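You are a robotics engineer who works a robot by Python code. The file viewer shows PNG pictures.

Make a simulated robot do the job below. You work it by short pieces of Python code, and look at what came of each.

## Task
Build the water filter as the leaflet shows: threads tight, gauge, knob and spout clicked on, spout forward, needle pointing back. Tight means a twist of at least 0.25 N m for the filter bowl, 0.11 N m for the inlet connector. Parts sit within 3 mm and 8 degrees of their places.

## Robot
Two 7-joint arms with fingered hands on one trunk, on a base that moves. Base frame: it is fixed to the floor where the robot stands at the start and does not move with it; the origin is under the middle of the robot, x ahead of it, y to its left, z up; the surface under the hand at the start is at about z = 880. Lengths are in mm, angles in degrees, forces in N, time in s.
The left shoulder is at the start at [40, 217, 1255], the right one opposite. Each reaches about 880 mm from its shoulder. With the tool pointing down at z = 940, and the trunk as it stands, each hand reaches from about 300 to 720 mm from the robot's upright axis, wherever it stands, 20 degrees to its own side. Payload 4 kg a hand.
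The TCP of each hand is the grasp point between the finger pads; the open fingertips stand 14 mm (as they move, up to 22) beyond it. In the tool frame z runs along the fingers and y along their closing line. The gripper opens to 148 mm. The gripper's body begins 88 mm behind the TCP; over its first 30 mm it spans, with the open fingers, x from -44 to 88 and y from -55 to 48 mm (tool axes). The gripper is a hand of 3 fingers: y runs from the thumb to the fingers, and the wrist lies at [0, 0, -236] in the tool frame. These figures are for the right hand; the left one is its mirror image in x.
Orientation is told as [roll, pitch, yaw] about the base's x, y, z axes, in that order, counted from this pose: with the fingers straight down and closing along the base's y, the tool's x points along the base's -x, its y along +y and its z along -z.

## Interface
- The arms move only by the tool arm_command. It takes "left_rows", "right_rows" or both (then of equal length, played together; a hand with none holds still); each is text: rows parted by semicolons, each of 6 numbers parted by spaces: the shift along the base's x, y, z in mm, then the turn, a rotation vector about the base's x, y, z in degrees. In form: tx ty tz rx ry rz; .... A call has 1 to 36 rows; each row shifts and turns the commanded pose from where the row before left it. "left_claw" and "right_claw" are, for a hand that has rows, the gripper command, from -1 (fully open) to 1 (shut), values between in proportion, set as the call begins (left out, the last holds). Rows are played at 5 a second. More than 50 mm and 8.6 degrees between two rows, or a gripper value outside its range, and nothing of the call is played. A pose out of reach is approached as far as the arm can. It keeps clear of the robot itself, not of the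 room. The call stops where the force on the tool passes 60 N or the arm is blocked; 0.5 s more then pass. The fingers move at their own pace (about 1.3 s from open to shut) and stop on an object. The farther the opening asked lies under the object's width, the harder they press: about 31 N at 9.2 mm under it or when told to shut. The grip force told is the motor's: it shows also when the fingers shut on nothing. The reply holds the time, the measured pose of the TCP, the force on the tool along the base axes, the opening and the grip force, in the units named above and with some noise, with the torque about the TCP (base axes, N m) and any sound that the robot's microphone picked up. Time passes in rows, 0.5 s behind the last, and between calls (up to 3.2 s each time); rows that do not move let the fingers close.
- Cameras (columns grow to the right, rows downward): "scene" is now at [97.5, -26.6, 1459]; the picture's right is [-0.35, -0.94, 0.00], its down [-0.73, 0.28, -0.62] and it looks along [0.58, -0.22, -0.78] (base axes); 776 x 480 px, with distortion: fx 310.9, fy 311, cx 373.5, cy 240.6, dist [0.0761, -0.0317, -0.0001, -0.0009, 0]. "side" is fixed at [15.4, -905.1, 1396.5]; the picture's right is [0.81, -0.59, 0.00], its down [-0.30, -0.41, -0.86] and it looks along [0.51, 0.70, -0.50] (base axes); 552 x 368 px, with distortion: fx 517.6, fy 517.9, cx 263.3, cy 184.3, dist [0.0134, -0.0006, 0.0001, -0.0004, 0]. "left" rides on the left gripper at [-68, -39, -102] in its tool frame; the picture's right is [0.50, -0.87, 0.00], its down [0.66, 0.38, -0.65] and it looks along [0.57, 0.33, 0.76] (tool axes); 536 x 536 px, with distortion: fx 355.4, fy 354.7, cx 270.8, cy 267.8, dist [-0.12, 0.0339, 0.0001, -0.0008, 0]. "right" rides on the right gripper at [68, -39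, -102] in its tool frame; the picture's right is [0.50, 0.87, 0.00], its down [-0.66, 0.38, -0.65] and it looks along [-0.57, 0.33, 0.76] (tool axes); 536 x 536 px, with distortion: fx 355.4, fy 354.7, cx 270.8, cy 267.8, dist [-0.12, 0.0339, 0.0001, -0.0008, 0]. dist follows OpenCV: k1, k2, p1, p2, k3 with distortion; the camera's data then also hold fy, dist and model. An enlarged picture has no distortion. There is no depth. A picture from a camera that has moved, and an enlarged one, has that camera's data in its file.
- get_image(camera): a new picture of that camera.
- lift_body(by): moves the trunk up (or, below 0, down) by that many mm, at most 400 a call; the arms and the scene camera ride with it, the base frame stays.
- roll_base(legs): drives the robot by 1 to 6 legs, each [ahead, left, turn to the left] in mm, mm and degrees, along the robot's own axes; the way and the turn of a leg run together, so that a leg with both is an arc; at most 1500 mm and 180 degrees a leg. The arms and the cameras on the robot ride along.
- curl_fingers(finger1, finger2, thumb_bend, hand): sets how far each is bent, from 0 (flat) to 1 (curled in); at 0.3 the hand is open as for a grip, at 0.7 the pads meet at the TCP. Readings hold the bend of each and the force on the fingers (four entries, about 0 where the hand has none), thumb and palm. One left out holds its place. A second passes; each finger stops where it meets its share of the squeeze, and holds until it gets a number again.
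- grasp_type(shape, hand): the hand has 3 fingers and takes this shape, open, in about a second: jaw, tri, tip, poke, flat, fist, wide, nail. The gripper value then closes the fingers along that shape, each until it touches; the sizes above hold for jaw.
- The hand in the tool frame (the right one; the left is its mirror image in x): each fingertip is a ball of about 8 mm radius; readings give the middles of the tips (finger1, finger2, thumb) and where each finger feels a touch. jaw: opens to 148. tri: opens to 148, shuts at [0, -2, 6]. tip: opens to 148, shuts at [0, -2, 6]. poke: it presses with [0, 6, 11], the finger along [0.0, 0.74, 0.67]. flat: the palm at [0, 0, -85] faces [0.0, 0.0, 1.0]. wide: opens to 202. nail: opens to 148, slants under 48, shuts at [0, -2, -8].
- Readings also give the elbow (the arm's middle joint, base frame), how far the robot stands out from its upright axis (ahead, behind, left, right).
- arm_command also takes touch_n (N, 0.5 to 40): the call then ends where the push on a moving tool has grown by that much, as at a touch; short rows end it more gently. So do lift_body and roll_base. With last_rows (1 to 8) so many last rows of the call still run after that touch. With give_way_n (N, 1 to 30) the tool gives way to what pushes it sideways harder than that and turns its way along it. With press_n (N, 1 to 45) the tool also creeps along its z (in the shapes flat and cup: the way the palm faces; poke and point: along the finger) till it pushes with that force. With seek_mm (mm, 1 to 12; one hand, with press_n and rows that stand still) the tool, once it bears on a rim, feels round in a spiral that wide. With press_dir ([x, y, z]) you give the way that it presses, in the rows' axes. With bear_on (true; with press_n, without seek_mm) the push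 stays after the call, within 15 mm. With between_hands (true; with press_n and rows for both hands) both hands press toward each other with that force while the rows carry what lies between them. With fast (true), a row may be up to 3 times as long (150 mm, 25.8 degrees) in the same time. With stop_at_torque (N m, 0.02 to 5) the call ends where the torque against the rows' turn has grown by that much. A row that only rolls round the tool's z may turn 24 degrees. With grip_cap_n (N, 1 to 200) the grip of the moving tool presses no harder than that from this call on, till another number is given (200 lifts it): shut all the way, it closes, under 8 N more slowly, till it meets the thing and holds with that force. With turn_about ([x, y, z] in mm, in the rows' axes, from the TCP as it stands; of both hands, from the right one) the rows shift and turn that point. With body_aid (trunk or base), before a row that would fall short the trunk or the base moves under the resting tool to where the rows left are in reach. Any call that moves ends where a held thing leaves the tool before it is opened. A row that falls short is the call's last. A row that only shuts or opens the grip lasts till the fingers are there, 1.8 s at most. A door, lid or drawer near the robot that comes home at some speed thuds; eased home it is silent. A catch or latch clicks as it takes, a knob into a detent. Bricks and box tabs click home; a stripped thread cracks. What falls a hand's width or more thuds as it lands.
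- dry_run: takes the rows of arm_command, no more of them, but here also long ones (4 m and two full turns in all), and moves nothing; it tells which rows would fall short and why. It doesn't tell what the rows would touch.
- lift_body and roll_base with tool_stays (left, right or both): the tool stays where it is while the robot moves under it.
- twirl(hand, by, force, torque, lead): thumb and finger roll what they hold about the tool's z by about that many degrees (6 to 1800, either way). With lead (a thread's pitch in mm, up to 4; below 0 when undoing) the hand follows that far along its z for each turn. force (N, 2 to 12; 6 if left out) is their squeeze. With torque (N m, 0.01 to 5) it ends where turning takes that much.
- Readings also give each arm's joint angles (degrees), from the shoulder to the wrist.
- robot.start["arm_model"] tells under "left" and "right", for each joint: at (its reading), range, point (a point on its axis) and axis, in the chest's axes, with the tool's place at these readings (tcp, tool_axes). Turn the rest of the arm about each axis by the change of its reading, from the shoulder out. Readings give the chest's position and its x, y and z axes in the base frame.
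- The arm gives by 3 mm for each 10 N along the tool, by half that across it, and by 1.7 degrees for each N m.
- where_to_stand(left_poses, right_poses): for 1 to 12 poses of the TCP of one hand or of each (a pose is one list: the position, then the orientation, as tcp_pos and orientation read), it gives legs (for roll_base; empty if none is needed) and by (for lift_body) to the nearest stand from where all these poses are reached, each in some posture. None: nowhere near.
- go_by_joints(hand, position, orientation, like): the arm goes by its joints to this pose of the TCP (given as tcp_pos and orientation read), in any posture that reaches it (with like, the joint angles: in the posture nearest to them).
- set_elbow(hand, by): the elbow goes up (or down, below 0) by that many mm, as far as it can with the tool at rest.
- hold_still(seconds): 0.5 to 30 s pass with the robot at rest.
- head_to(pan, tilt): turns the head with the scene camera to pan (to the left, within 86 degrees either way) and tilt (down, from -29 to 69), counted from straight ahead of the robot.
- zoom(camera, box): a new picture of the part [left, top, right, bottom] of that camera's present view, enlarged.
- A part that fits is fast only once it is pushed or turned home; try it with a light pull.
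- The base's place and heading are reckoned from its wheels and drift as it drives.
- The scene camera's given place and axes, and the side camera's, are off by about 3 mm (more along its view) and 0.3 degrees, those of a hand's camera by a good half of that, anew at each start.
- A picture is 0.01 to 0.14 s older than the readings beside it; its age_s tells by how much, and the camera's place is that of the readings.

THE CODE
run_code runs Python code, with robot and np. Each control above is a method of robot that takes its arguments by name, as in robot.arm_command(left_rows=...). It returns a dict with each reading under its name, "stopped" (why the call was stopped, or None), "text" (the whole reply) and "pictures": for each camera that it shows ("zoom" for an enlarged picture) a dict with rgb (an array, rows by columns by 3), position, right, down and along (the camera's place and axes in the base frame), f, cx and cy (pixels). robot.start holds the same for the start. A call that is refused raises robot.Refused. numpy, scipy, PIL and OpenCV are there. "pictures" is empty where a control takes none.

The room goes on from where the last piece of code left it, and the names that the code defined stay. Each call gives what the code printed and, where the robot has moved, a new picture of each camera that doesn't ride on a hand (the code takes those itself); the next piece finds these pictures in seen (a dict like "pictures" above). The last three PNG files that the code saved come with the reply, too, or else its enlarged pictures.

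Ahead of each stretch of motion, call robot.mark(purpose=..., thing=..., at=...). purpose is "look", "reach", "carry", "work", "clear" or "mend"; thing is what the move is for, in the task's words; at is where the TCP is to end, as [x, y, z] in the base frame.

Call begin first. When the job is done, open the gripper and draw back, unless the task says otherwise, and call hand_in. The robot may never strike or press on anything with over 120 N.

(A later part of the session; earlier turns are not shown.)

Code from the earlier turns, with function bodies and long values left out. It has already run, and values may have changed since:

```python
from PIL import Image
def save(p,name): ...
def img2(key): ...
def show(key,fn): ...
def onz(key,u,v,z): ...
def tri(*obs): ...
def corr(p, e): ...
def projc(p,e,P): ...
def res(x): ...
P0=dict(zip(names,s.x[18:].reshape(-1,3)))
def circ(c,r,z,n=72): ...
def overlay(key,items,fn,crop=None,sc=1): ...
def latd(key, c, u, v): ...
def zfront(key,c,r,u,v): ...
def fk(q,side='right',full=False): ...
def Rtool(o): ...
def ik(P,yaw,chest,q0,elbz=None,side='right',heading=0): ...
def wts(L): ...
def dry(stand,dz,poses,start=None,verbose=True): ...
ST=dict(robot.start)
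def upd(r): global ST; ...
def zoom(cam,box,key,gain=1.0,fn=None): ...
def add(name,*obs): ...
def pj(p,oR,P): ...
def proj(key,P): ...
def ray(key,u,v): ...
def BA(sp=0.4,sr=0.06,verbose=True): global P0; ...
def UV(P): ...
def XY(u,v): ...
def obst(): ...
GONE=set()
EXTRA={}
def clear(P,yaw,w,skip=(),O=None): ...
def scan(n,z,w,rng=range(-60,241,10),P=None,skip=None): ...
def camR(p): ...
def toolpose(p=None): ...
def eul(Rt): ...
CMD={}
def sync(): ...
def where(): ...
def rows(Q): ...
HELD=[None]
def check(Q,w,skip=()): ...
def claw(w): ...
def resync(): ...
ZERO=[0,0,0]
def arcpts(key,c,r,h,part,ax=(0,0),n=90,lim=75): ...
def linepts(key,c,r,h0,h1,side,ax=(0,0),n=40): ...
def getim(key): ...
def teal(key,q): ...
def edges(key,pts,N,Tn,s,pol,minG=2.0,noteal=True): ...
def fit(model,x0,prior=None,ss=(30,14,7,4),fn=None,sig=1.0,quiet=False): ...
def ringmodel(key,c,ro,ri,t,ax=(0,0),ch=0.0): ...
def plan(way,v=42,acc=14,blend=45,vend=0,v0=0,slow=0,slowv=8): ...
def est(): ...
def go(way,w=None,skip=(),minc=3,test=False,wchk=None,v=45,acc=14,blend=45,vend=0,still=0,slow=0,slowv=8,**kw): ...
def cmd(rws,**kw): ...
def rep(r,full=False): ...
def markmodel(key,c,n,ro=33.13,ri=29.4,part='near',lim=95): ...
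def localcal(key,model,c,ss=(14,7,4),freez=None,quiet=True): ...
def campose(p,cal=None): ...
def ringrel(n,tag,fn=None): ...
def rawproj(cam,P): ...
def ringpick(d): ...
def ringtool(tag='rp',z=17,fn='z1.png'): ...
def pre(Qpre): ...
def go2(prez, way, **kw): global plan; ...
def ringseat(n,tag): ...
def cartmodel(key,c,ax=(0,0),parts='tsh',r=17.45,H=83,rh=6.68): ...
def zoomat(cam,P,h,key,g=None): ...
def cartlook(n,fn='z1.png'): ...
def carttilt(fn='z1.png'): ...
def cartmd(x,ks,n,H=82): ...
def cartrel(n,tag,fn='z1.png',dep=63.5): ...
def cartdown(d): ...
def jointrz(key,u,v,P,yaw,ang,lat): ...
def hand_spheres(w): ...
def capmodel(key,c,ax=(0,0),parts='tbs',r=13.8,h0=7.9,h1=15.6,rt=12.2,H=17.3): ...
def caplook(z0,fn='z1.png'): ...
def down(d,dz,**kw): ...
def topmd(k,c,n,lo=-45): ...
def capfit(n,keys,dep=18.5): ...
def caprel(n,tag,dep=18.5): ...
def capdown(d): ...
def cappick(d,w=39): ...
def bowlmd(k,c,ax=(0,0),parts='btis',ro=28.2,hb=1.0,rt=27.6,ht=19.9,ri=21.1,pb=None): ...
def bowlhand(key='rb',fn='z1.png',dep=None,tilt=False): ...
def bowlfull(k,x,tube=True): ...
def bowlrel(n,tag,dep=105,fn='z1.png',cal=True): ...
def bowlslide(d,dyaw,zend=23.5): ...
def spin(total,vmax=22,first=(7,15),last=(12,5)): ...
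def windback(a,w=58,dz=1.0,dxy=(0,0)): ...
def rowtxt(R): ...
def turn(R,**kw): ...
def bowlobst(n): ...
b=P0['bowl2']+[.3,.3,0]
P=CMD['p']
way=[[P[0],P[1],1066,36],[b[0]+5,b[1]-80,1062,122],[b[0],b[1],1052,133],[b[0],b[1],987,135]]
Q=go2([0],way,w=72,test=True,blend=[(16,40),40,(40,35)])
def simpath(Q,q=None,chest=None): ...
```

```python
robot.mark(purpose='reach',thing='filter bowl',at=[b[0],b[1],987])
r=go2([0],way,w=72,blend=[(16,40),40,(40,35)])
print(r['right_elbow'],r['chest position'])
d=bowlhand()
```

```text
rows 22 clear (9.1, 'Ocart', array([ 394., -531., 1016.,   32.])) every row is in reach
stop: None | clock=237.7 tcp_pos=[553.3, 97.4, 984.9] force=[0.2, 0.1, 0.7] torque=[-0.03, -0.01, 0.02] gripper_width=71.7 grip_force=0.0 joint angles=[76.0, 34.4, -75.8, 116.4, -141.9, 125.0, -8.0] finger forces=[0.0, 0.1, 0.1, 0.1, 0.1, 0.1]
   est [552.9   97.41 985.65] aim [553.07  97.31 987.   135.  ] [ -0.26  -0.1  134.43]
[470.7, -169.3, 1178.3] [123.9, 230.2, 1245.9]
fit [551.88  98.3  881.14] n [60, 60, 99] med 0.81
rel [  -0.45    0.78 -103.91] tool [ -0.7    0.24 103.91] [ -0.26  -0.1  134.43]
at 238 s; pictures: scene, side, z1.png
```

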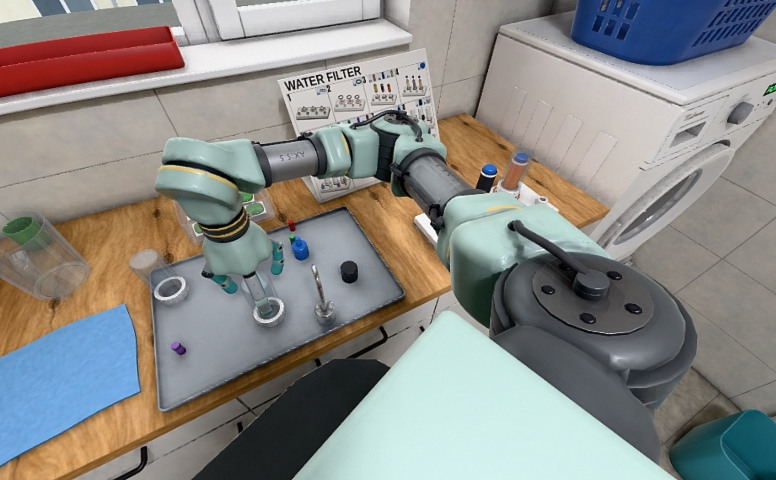

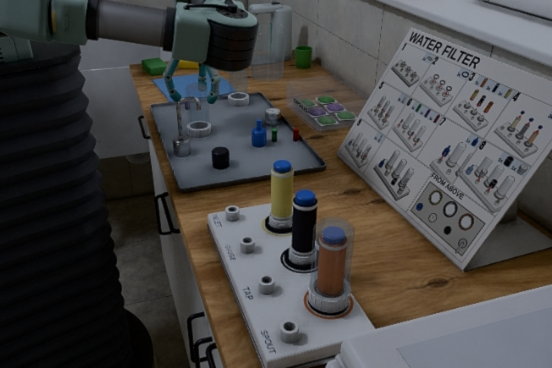

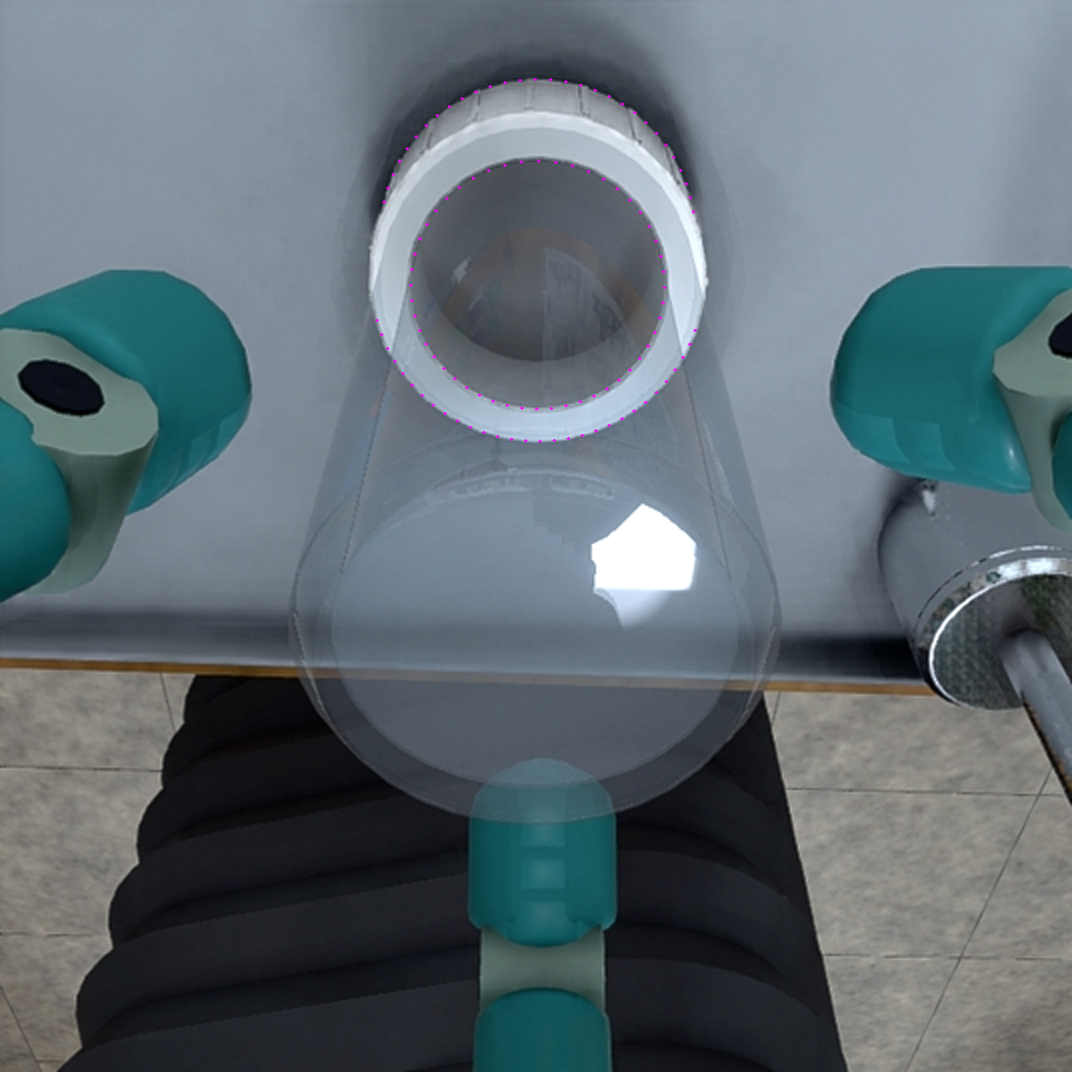

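```python
r=cmd([[d[0]*.5,d[1]*.7,1.5]]+[ZERO]*4,right_claw=1,grip_cap_n=14)
d=bowlhand();assert 44<r['right_gripper_width']<50 and r['right_grip_force']>10
GONE.add('bowl2');HELD[0]=(28.8,105)
P=CMD['p'];m=P0['mK']
way=[[P[0],P[1],1110,138],[555,-40,1140,146],[m[0],m[1],1141,164],[m[0],m[1],1126,165]]
Q=go2([2,6],way,test=True,blend=[(70,50),(60,90),(25,10)],skip=('Kcart',));print(np.round(Q))
```

```text
stop: None | clock=239.2 tcp_pos=[552.3, 99.6, 986.1] force=[0.6, -0.3, -0.2] torque=[0.03, 0.01, 0.0] gripper_width=49.4 grip_force=14.1 joint angles=[76.2, 34.4, -75.7, 116.5, -141.8, 125.2, -7.9] finger forces=[3.1, 3.1, 0.0, 0.0, 3.4, 0.1]
   extra: {'right_mean force': [-0.07, -0.06, 0.01], 'right_touch': [[21.8, 14.2, 5.8], [-22.0, 11.8, 5.2], [0.9, -25.0, 4.6]]}
   at [552.89  99.34 986.76] [ -0.31  -0.11 134.45]
fit [553.58  99.32 882.23] n [60, 60, 99] med 0.72
rel [   0.1     0.24 -105.19] tool [  0.1    0.33 105.19] [ -0.31  -0.11 134.45]
rows 21 clear (12.2, 'held-Ycart', array([ 466., -311., 1141.,  158.])) every row is in reach
[[ 553.   99.  987.  134.]
 [ 553.   99.  989.  134.]
 [ 553.   99.  995.  134.]
 [ 553.   99. 1008.  135.]
 [ 553.   99. 1035.  136.]
 [ 553.   95. 1075.  137.]
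 [ 553.   73. 1111.  139.]
 [ 554.   33. 1124.  142.]
 [ 553.   -9. 1132.  144.]
 [ 547.  -52. 1137.  146.]
 [ 537.  -93. 1140.  148.]
 [ 524. -134. 1140.  150.]
 [ 511. -175. 1140.  152.]
 [ 497. -216. 1140.  154.]
 [ 484. -257. 1141.  156.]
 [ 471. -298. 1141.  158.]
 [ 457. -339. 1141.  159.]
 [ 444. -379. 1141.  161.]
 [ 434. -410. 1141.  163.]
 [ 427. -432. 1139.  164.]
 [ 424. -441. 1131.  165.]
 [ 424. -441. 1126.  165.]]
at 239 s; pictures: scene, side, z1.png
```

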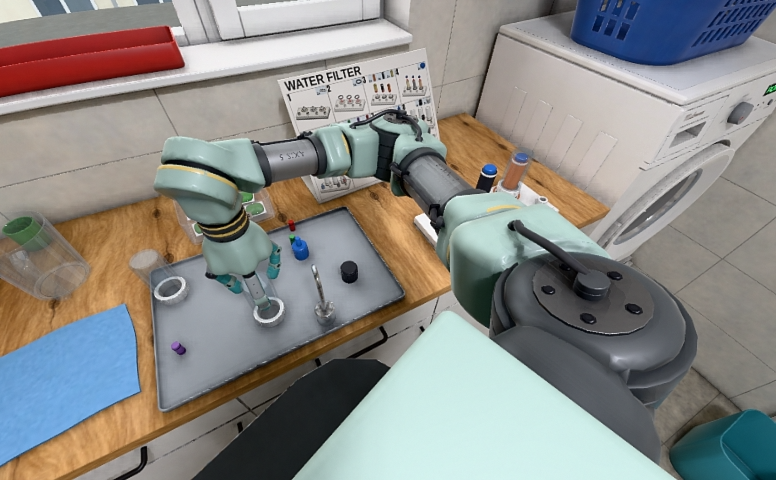

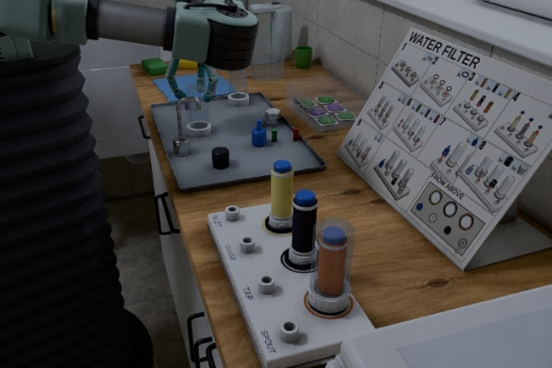

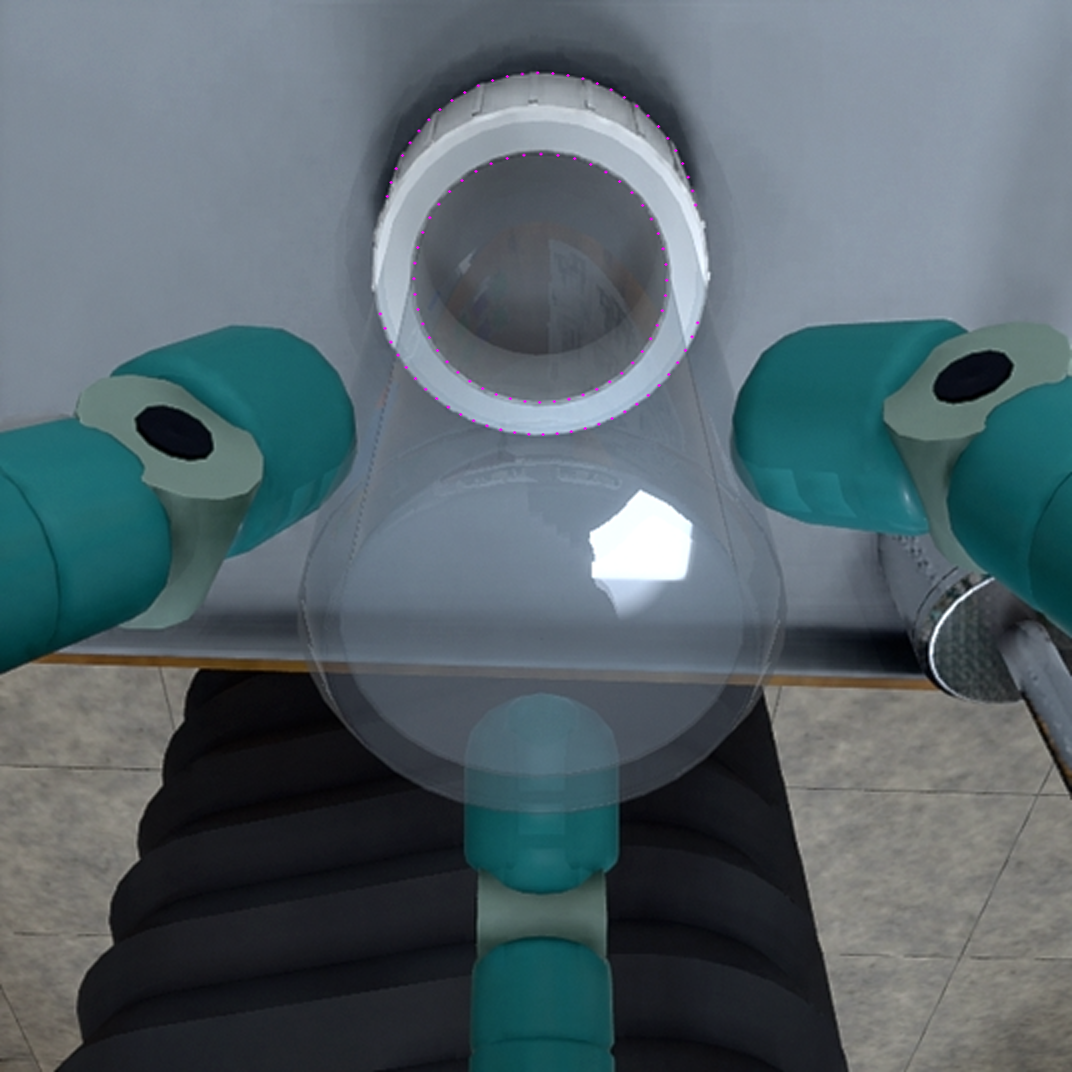

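```python
robot.mark(purpose='carry',thing='filter bowl',at=[m[0],m[1],1030])
r=go2([0,2,6],way,blend=[(70,50),(60,90),(25,10)],skip=('Kcart',))
print(r["right joints allow a turn about the tool's z of"],r['chest position'])
d,tl=bowlrel('K','50')
```

```text
rows 22 clear (12.2, 'held-Ycart', array([ 466., -311., 1141.,  158.])) every row is in reach
stop: None | clock=244.9 tcp_pos=[422.1, -440.7, 1126.6] force=[0.2, 0.2, -0.2] torque=[-0.01, 0.04, 0.0] gripper_width=47.8 grip_force=14.1 joint angles=[118.5, 91.7, -93.3, 79.1, -160.1, 153.0, -152.5] finger forces=[11.6, 10.9, 0.0, 0.0, 11.9, 0.0]
   extra: {'right_touch': [[22.2, 12.9, 4.4], [-21.5, 11.0, 4.9], [0.0, -25.3, 4.8]]}
   est [ 422.29 -441.18 1126.56] aim [ 423.6  -440.92 1126.    165.  ] [ -0.37  -0.44 164.83]
[320.0, -20.0] [122.8, 228.6, 1244.3]
side [0.15 0.12 0.  ] scene [-0.6   1.45  0.  ] 
fit [ 422.11 -441.88 1022.42   -0.13    0.67] n [60, 60, 100, 13, 16, 20, 26, 59, 60, 100, 16, 16, 25, 30] med 0.53
offset bottom [ -1.49  -0.96 111.62] tilt [-0.13  0.67] at grip [-0.34 -0.74]
at 245 s; pictures: scene, side, z1.png, z1_1.png
```

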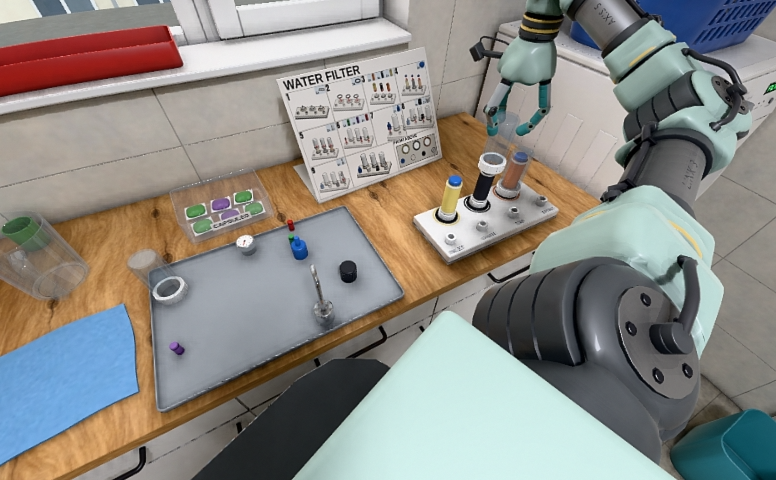

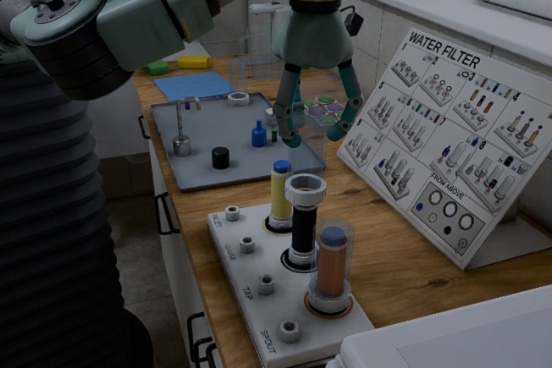

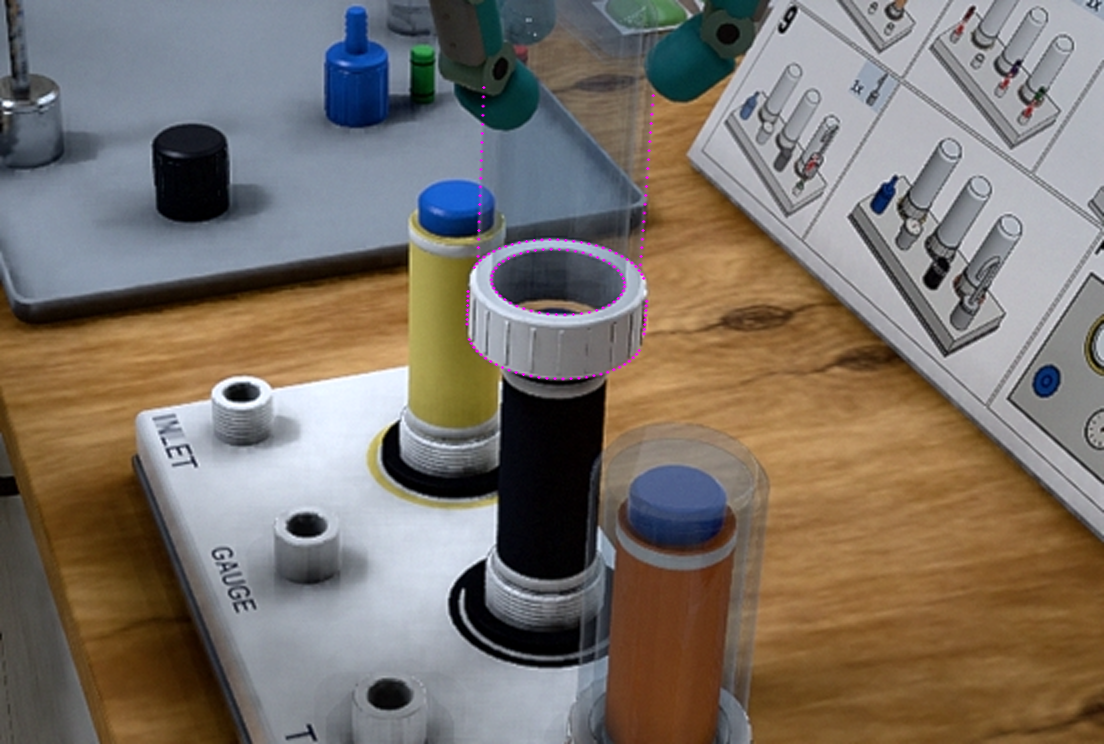

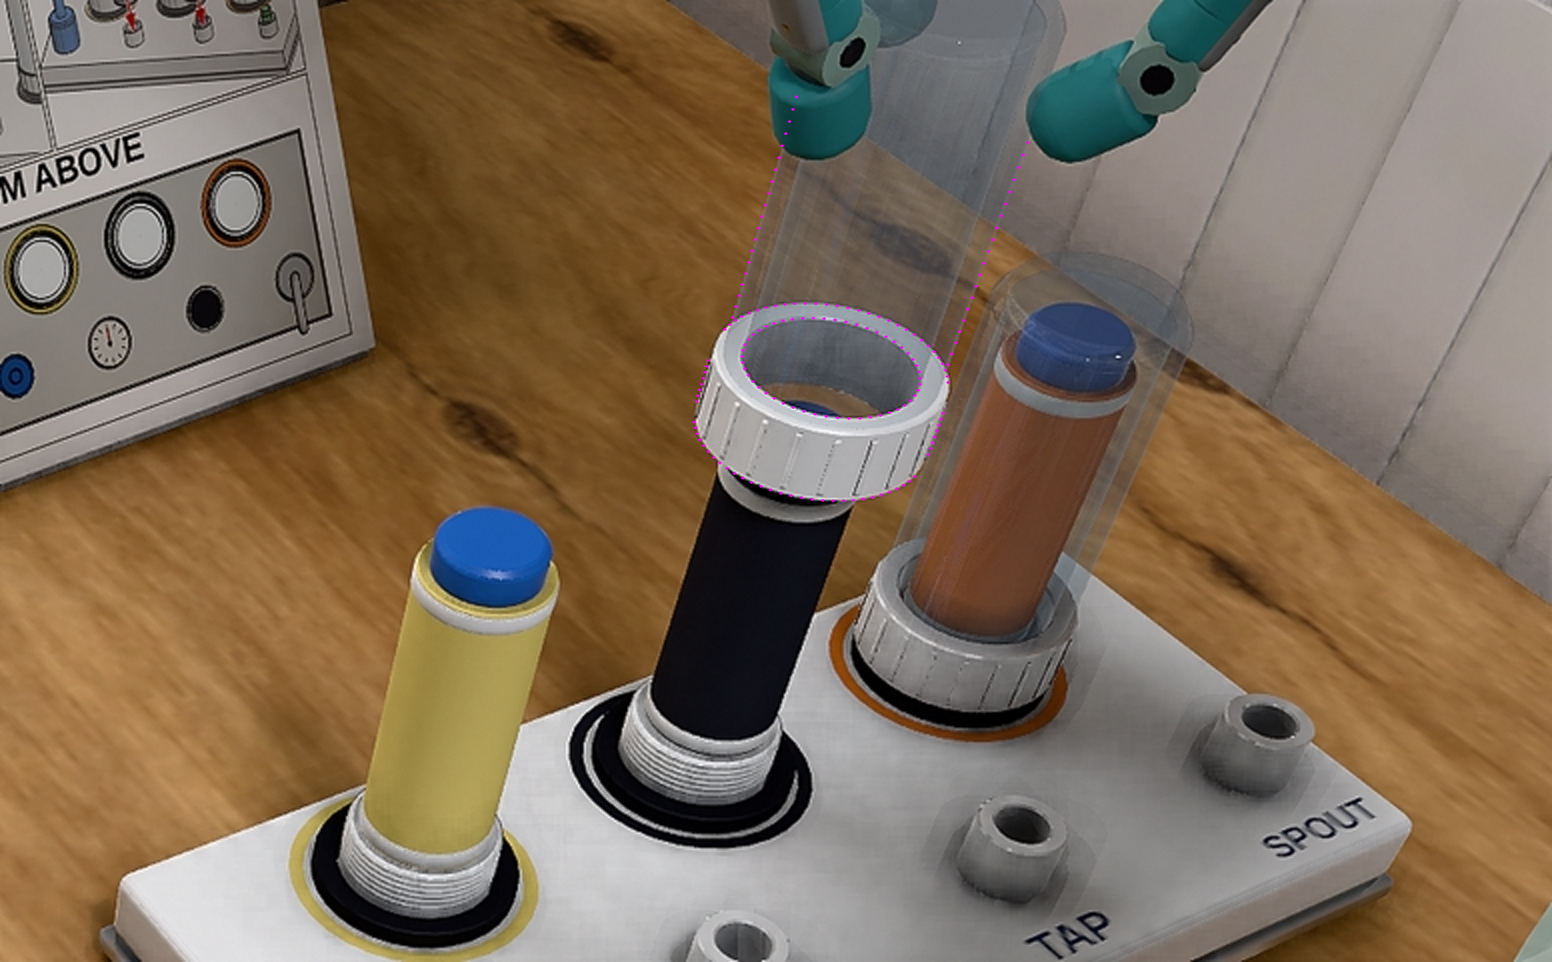

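```python
r=bowlslide(d*[.8,.7,1],35)
d,tl=bowlrel('K','51')
```

```text
every row is in reach
stop: None | clock=249.1 tcp_pos=[426.4, -439.9, 1038.8] force=[-0.3, -0.2, -0.6] torque=[0.01, -0.01, -0.01] gripper_width=47.5 grip_force=13.8 joint angles=[110.9, 95.3, -101.9, 83.0, -135.3, 122.6, -164.2] finger forces=[11.5, 10.9, 0.0, 0.1, 12.1, 0.1]
   extra: {'right_touch': [[22.6, 12.9, 5.2], [-21.8, 13.0, 5.4], [0.4, -26.2, 4.8]]}
   at [ 426.11 -440.8  1039.43] [  -0.43   -0.38 -160.09]
[340.0, -10.0]
side [ 0.1 -0.1  0. ] scene [-0.75  1.54  0.  ] 
fit [ 424.75 -440.56  934.92   -0.63    0.49] n [48, 17, 61, 8, 16, 15, 34, 54, 24, 69, 14, 16, 38, 40] med 0.67
offset bottom [ 1.15  0.36 24.12] tilt [-0.63  0.49] at grip [1.99 1.46]
at 249 s; pictures: scene, side, z1.png, z1_1.png
```

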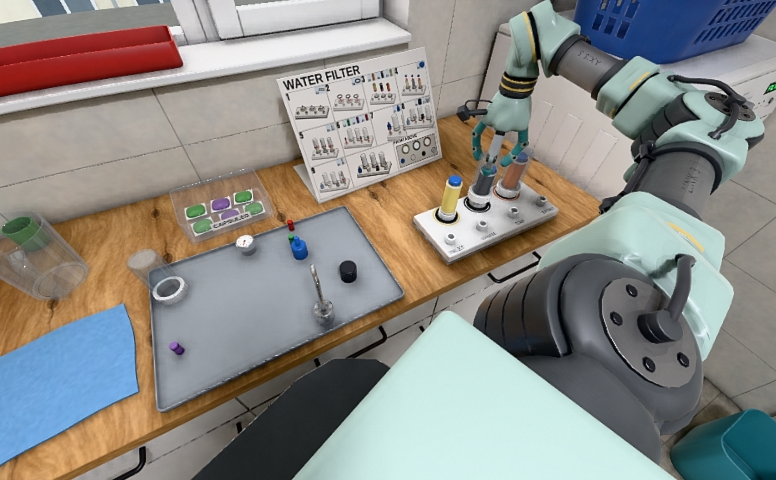

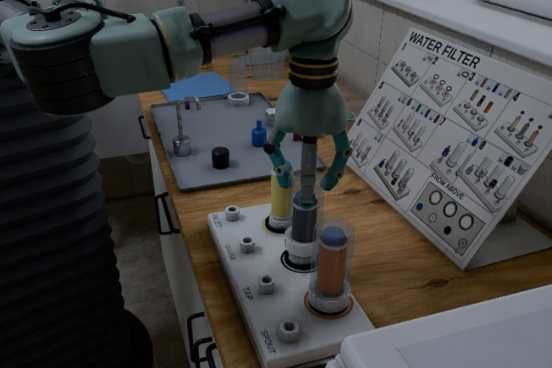

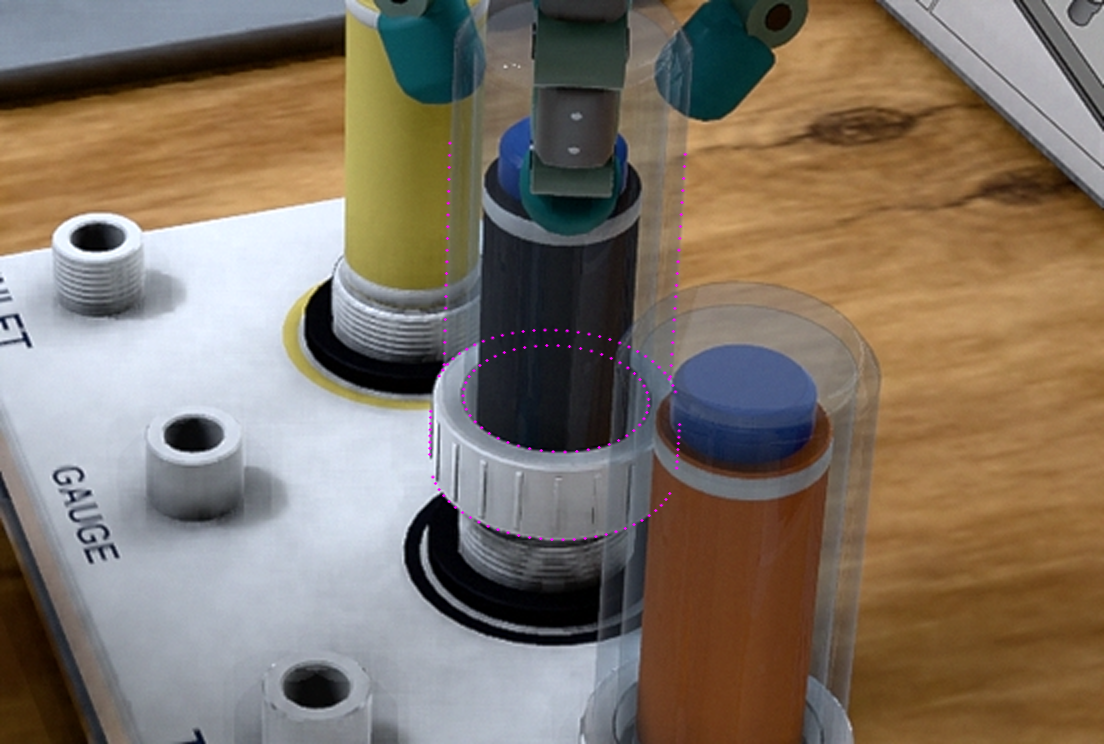

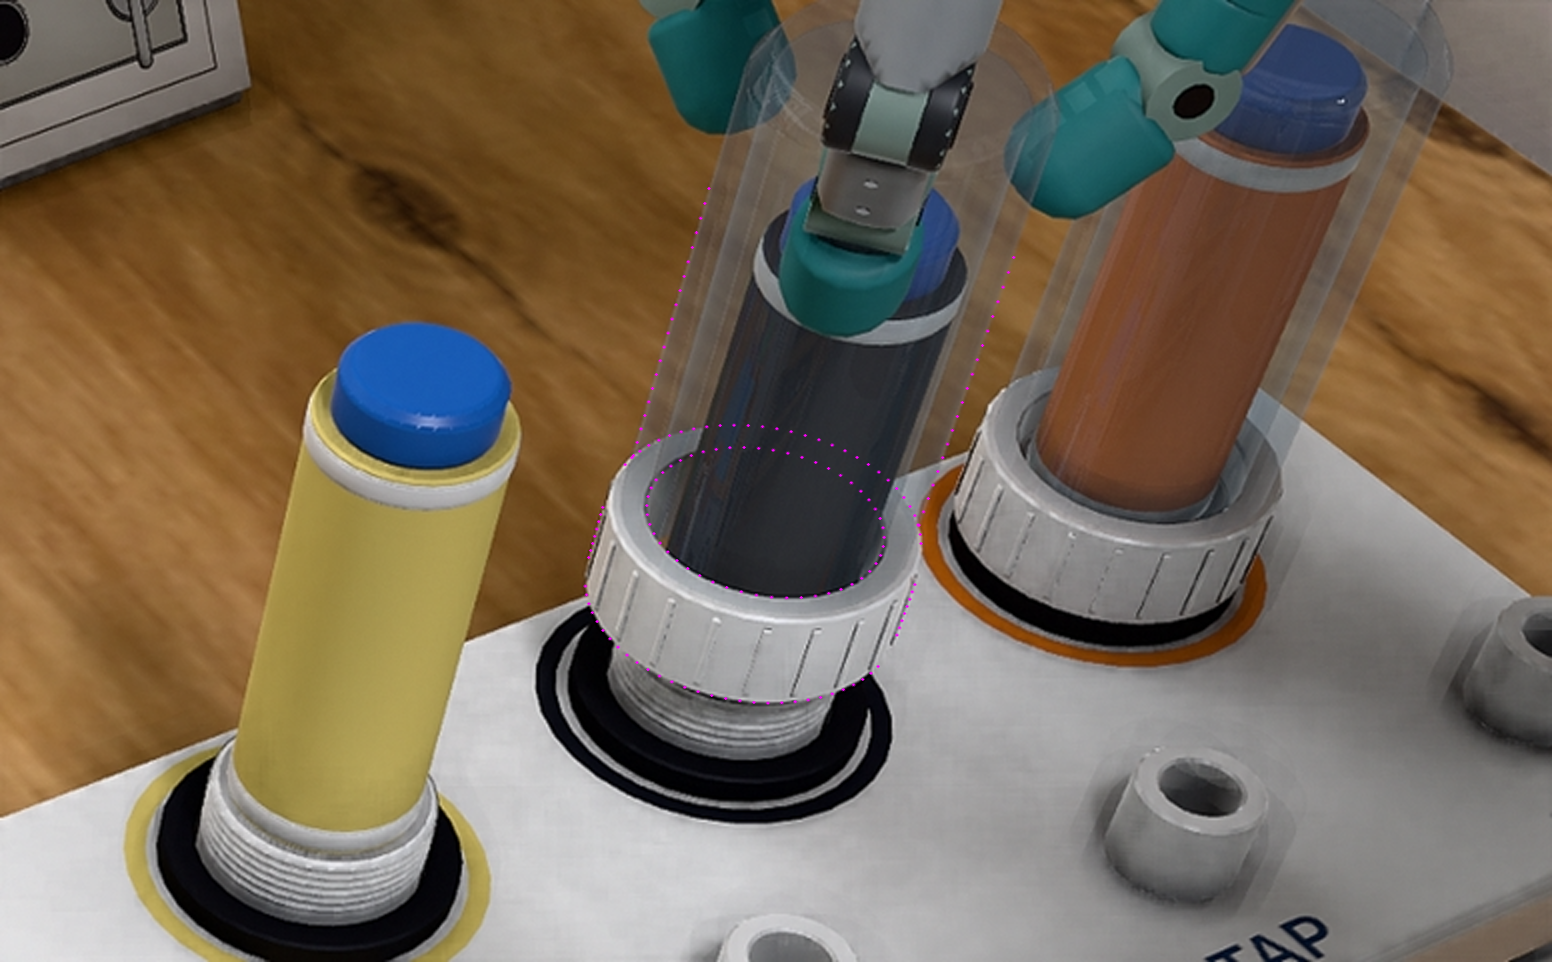

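```python
r=cmd([[-.9,-.45,-1.2],[-.45,-.2,-1.8]]+[[0,0,-1.6]]*8,touch_n=4)
d,tl=bowlrel('K','52',fn=None)
if 13.5<d[2]<15.5 and np.hypot(*tl)<1.2 and np.hypot(d[0],d[1])<.9:
    robot.mark(purpose='work',thing='filter bowl',at=[m[0],m[1],1020])
    r=turn(spin(-324,21),press_n=4,stop_at_torque=0.2)
    d,tl=bowlrel('K','53')
```

```text
stop: stopped in row 10 (right hand): the force on the tool changed by as much as was asked; the commanded pose now lies on the row's line, as far along as the tool got | clock=251.6 tcp_pos=[423.5, -440.3, 1029.9] force=[-1.7, 0.7, -1.4] torque=[-0.01, 0.01, 0.06] gripper_width=48.7 grip_force=13.6 joint angles=[110.0, 95.6, -102.9, 83.0, -133.4, 119.7, -162.7] finger forces=[12.0, 11.9, 0.0, 0.0, 13.4, 0.1]
   extra: {'right_touch': [[21.5, 13.0, 4.3], [-21.5, 12.6, 4.6], [-0.6, -25.9, 5.2]], 'stopped in row 10 (right hand)': "the force on the tool changed by as much as was asked; the commanded pose now lies on the row's line, as far along as the tool got"}
   at [ 423.49 -440.45 1029.96] [  -0.27   -0.43 -159.96]
side [ 0.13 -0.13  0.  ] scene [-0.69  1.5   0.  ] 
fit [ 423.51 -440.87  925.27   -0.04    0.05] n [53, 18, 60, 3, 16, 14, 35, 60, 15, 67, 15, 16, 39, 40] med 0.58
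offset bottom [-0.09  0.05 14.47] tilt [-0.04  0.05] at grip [-0.    0.12]
stop: None | clock=256.1 tcp_pos=[424.5, -440.9, 1026.4] force=[-0.4, 1.1, 2.5] torque=[0.01, -0.05, 0.04] gripper_width=48.1 grip_force=13.7 joint angles=[102.1, 95.5, -96.7, 82.9, -131.1, 117.3, 162.4] finger forces=[12.6, 10.8, 0.0, 0.0, 13.3, 0.1]
   extra: {'right_touch': [[22.6, 12.4, 4.9], [-21.1, 11.7, 4.7], [-0.5, -25.1, 4.7]]}
   at [ 423.62 -441.27 1026.95] [  -0.51   -0.12 -123.87] yaw -123.9 turned -323.9 [10.0, -330.0]
side [ 0.06 -0.11  0.  ] scene [-0.53  1.48  0.  ] 
fit [ 423.52 -440.94  922.58   -0.15   -0.02] n [53, 20, 59, 2, 16, 8, 33, 60, 11, 68, 13, 16, 26, 39] med 0.7
offset bottom [-0.08 -0.02 11.78] tilt [-0.15 -0.02] at grip [-0.12  0.24]
at 256 s; pictures: scene, side, z1.png, z1_1.png
```

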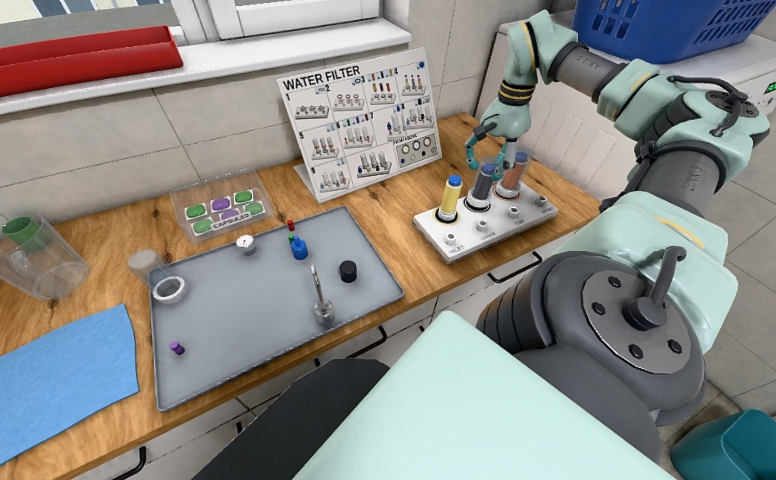

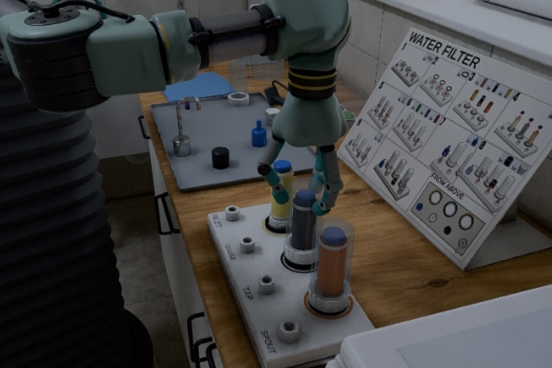

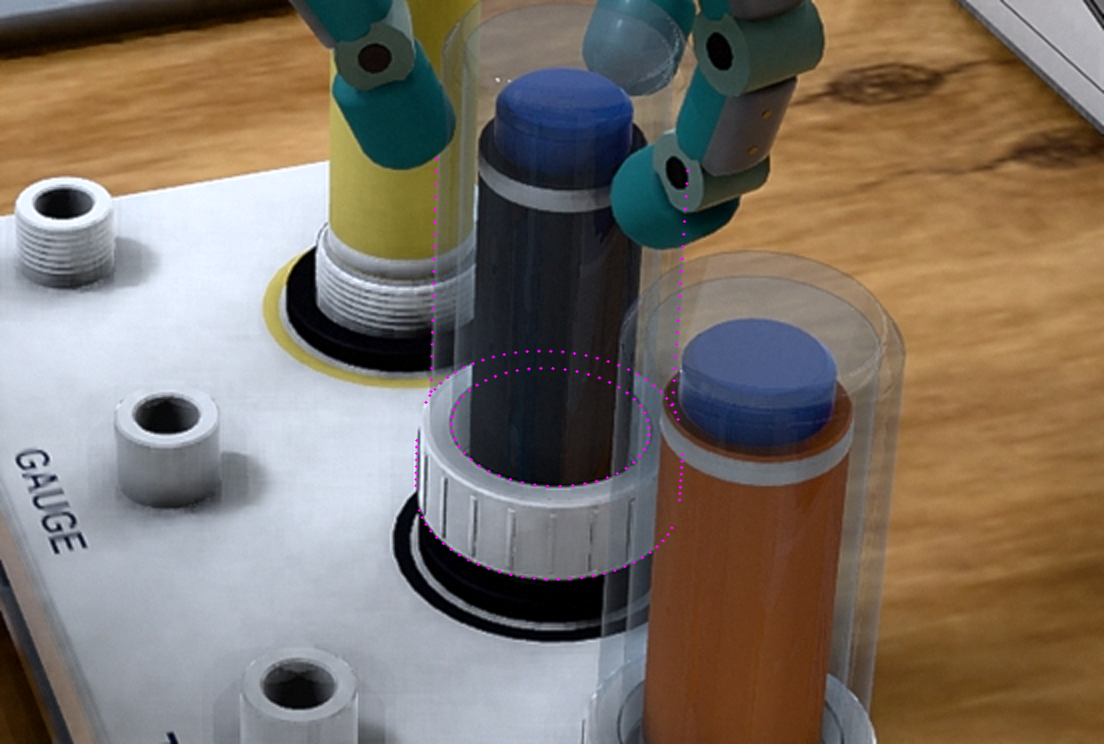

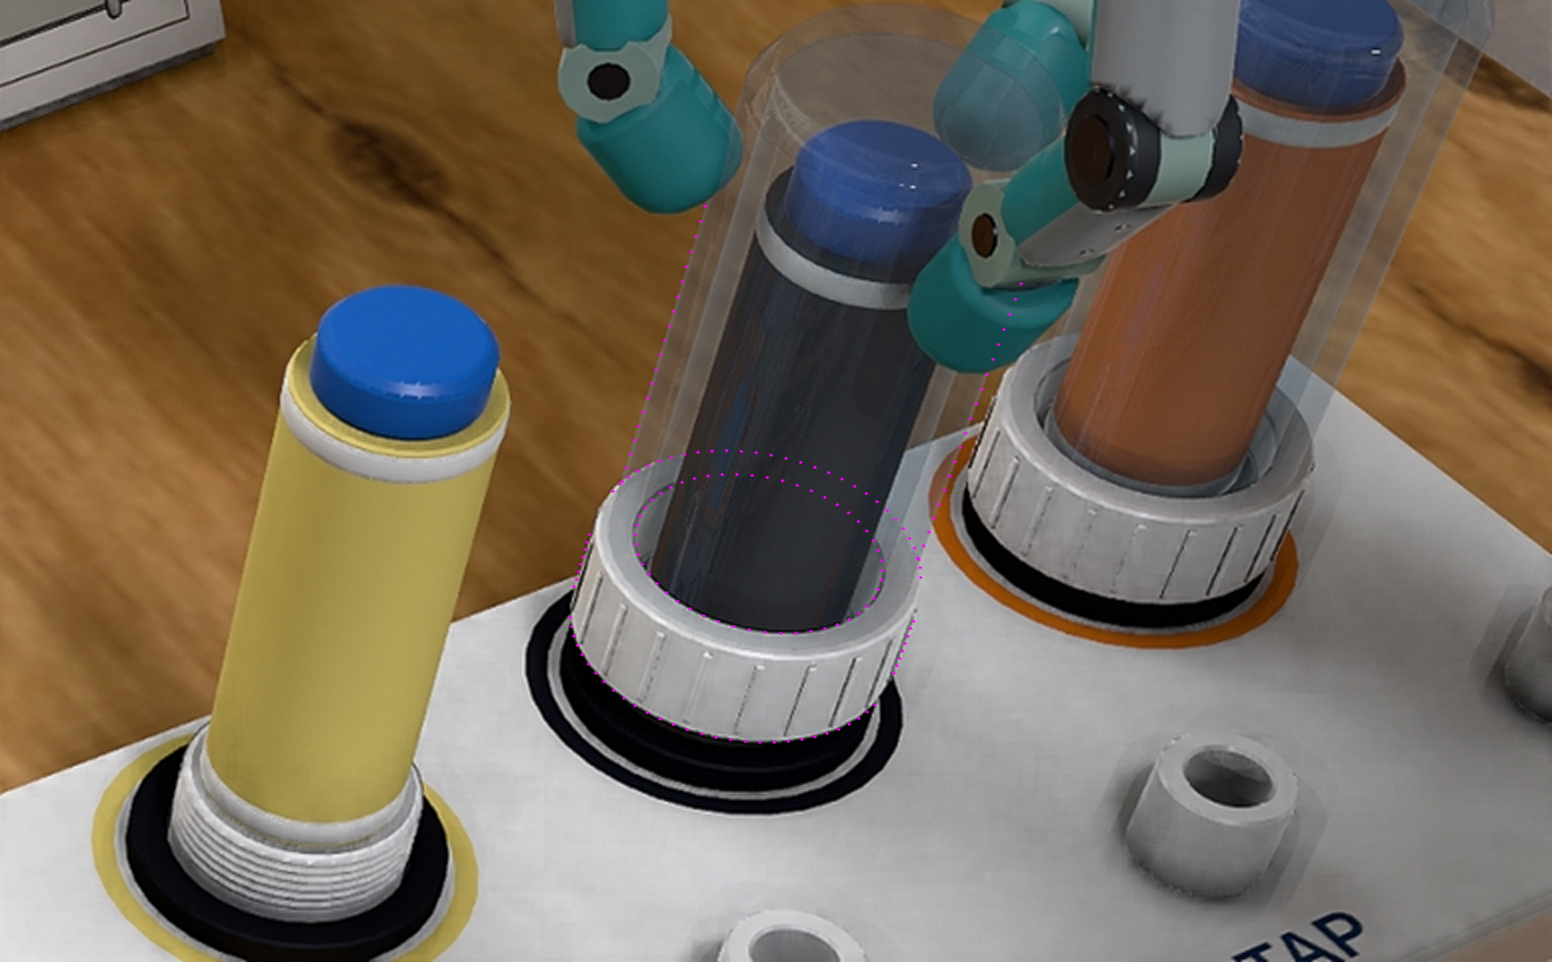

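```python
def centre(n):
    e=P0['m'+n][:2]-CMD['p'][:2];return tuple(np.clip(e*.5,-.6,.6))
def stroke(n,back=320,fwd=320,dz=2.0):
    r=windback(back,w=57.5,dz=dz,dxy=centre(n));assert not r['stopped']
    r=turn([ZERO]*2+spin(-fwd,22.5),right_claw=1,grip_cap_n=12,press_n=4,stop_at_torque=0.2);return r
r=stroke('K');assert not r['stopped']
d,tl=bowlrel('K','54',dep=CMD['p'][2]-920,fn=None);assert 8.5<d[2]<9.7
r=stroke('K')
d,tl=bowlrel('K','55',dep=CMD['p'][2]-917.3)
```

```text
stop: None | clock=260.6 tcp_pos=[424.4, -442.9, 1027.4] force=[-0.6, 0.1, 0.2] torque=[-0.01, -0.01, 0.01] gripper_width=58.6 grip_force=0.1 joint angles=[81.6, 95.6, -78.7, 83.0, -127.1, 114.1, -155.8] finger forces=[0.1, 0.0, 0.1, 0.0, 0.0, 0.0]
   at [ 424.19 -442.5  1027.42] [  -0.26   -0.35 -163.75] yaw 196.3 turned 320.1 [330.0, -10.0]
stop: None | clock=266.2 tcp_pos=[424.1, -441.4, 1023.4] force=[0.1, 0.7, 3.7] torque=[0.01, 0.0, 0.08] gripper_width=50.5 grip_force=12.0 joint angles=[78.2, 95.6, -76.7, 83.1, -125.7, 112.1, 165.6] finger forces=[9.8, 9.9, 0.0, 0.0, 11.0, 0.0]
   extra: {'right_touch': [[23.0, 11.9, 5.4], [-22.3, 11.8, 5.2], [-0.3, -27.3, 4.2]]}
   at [ 424.12 -441.54 1023.66] [  -0.27   -0.42 -124.13] yaw -124.1 turned -320.4 [0.0, -340.0]
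side [ 0.08 -0.13  0.  ] scene [-0.63  1.37  0.  ] 
fit [ 423.55 -441.07  919.86   -0.31    0.03] n [53, 18, 59, 1, 16, 9, 32, 59, 12, 68, 13, 16, 23, 39] med 0.72
offset bottom [-0.05 -0.15  9.06] tilt [-0.31  0.03] at grip [-0.    0.39]
stop: None | clock=270.8 tcp_pos=[424.0, -441.8, 1024.3] force=[0.3, -0.2, 0.1] torque=[-0.05, 0.03, -0.01] gripper_width=58.7 grip_force=0.1 joint angles=[53.9, 96.7, -55.9, 82.8, -120.3, 108.0, -152.5] finger forces=[0.1, 0.0, 0.0, 0.0, 0.0, 0.0]
   at [ 424.05 -442.27 1024.08] [  -0.34   -0.41 -164.21] yaw 195.8 turned 319.9 [320.0, -20.0]
stop: None | clock=276.6 tcp_pos=[424.4, -441.0, 1018.7] force=[0.5, 0.3, 3.2] torque=[0.0, -0.01, 0.05] gripper_width=48.7 grip_force=12.2 joint angles=[58.1, 96.4, -60.2, 82.9, -120.6, 107.7, 167.5] finger forces=[10.0, 10.5, 0.0, 0.0, 10.9, 0.0]
   extra: {'right_touch': [[22.1, 11.6, 4.6], [-22.0, 13.1, 5.1], [0.3, -26.7, 5.5]]}
   at [ 424.29 -441.1  1019.79] [  -0.5    -0.11 -124.08] yaw -124.1 turned -319.9 [0.0, -340.0]
side [ 0.1  -0.17  0.  ] scene [-0.72  1.6   0.  ] 
fit [ 423.72 -441.2   917.17   -0.42   -0.16] n [52, 13, 55, 0, 16, 9, 35, 60, 15, 70, 13, 13, 25, 38] med 0.73
offset bottom [ 0.12 -0.28  6.37] tilt [-0.42 -0.16] at grip [-0.16  0.45]
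at 277 s; pictures: scene, side, z1.png, z1_1.png
```

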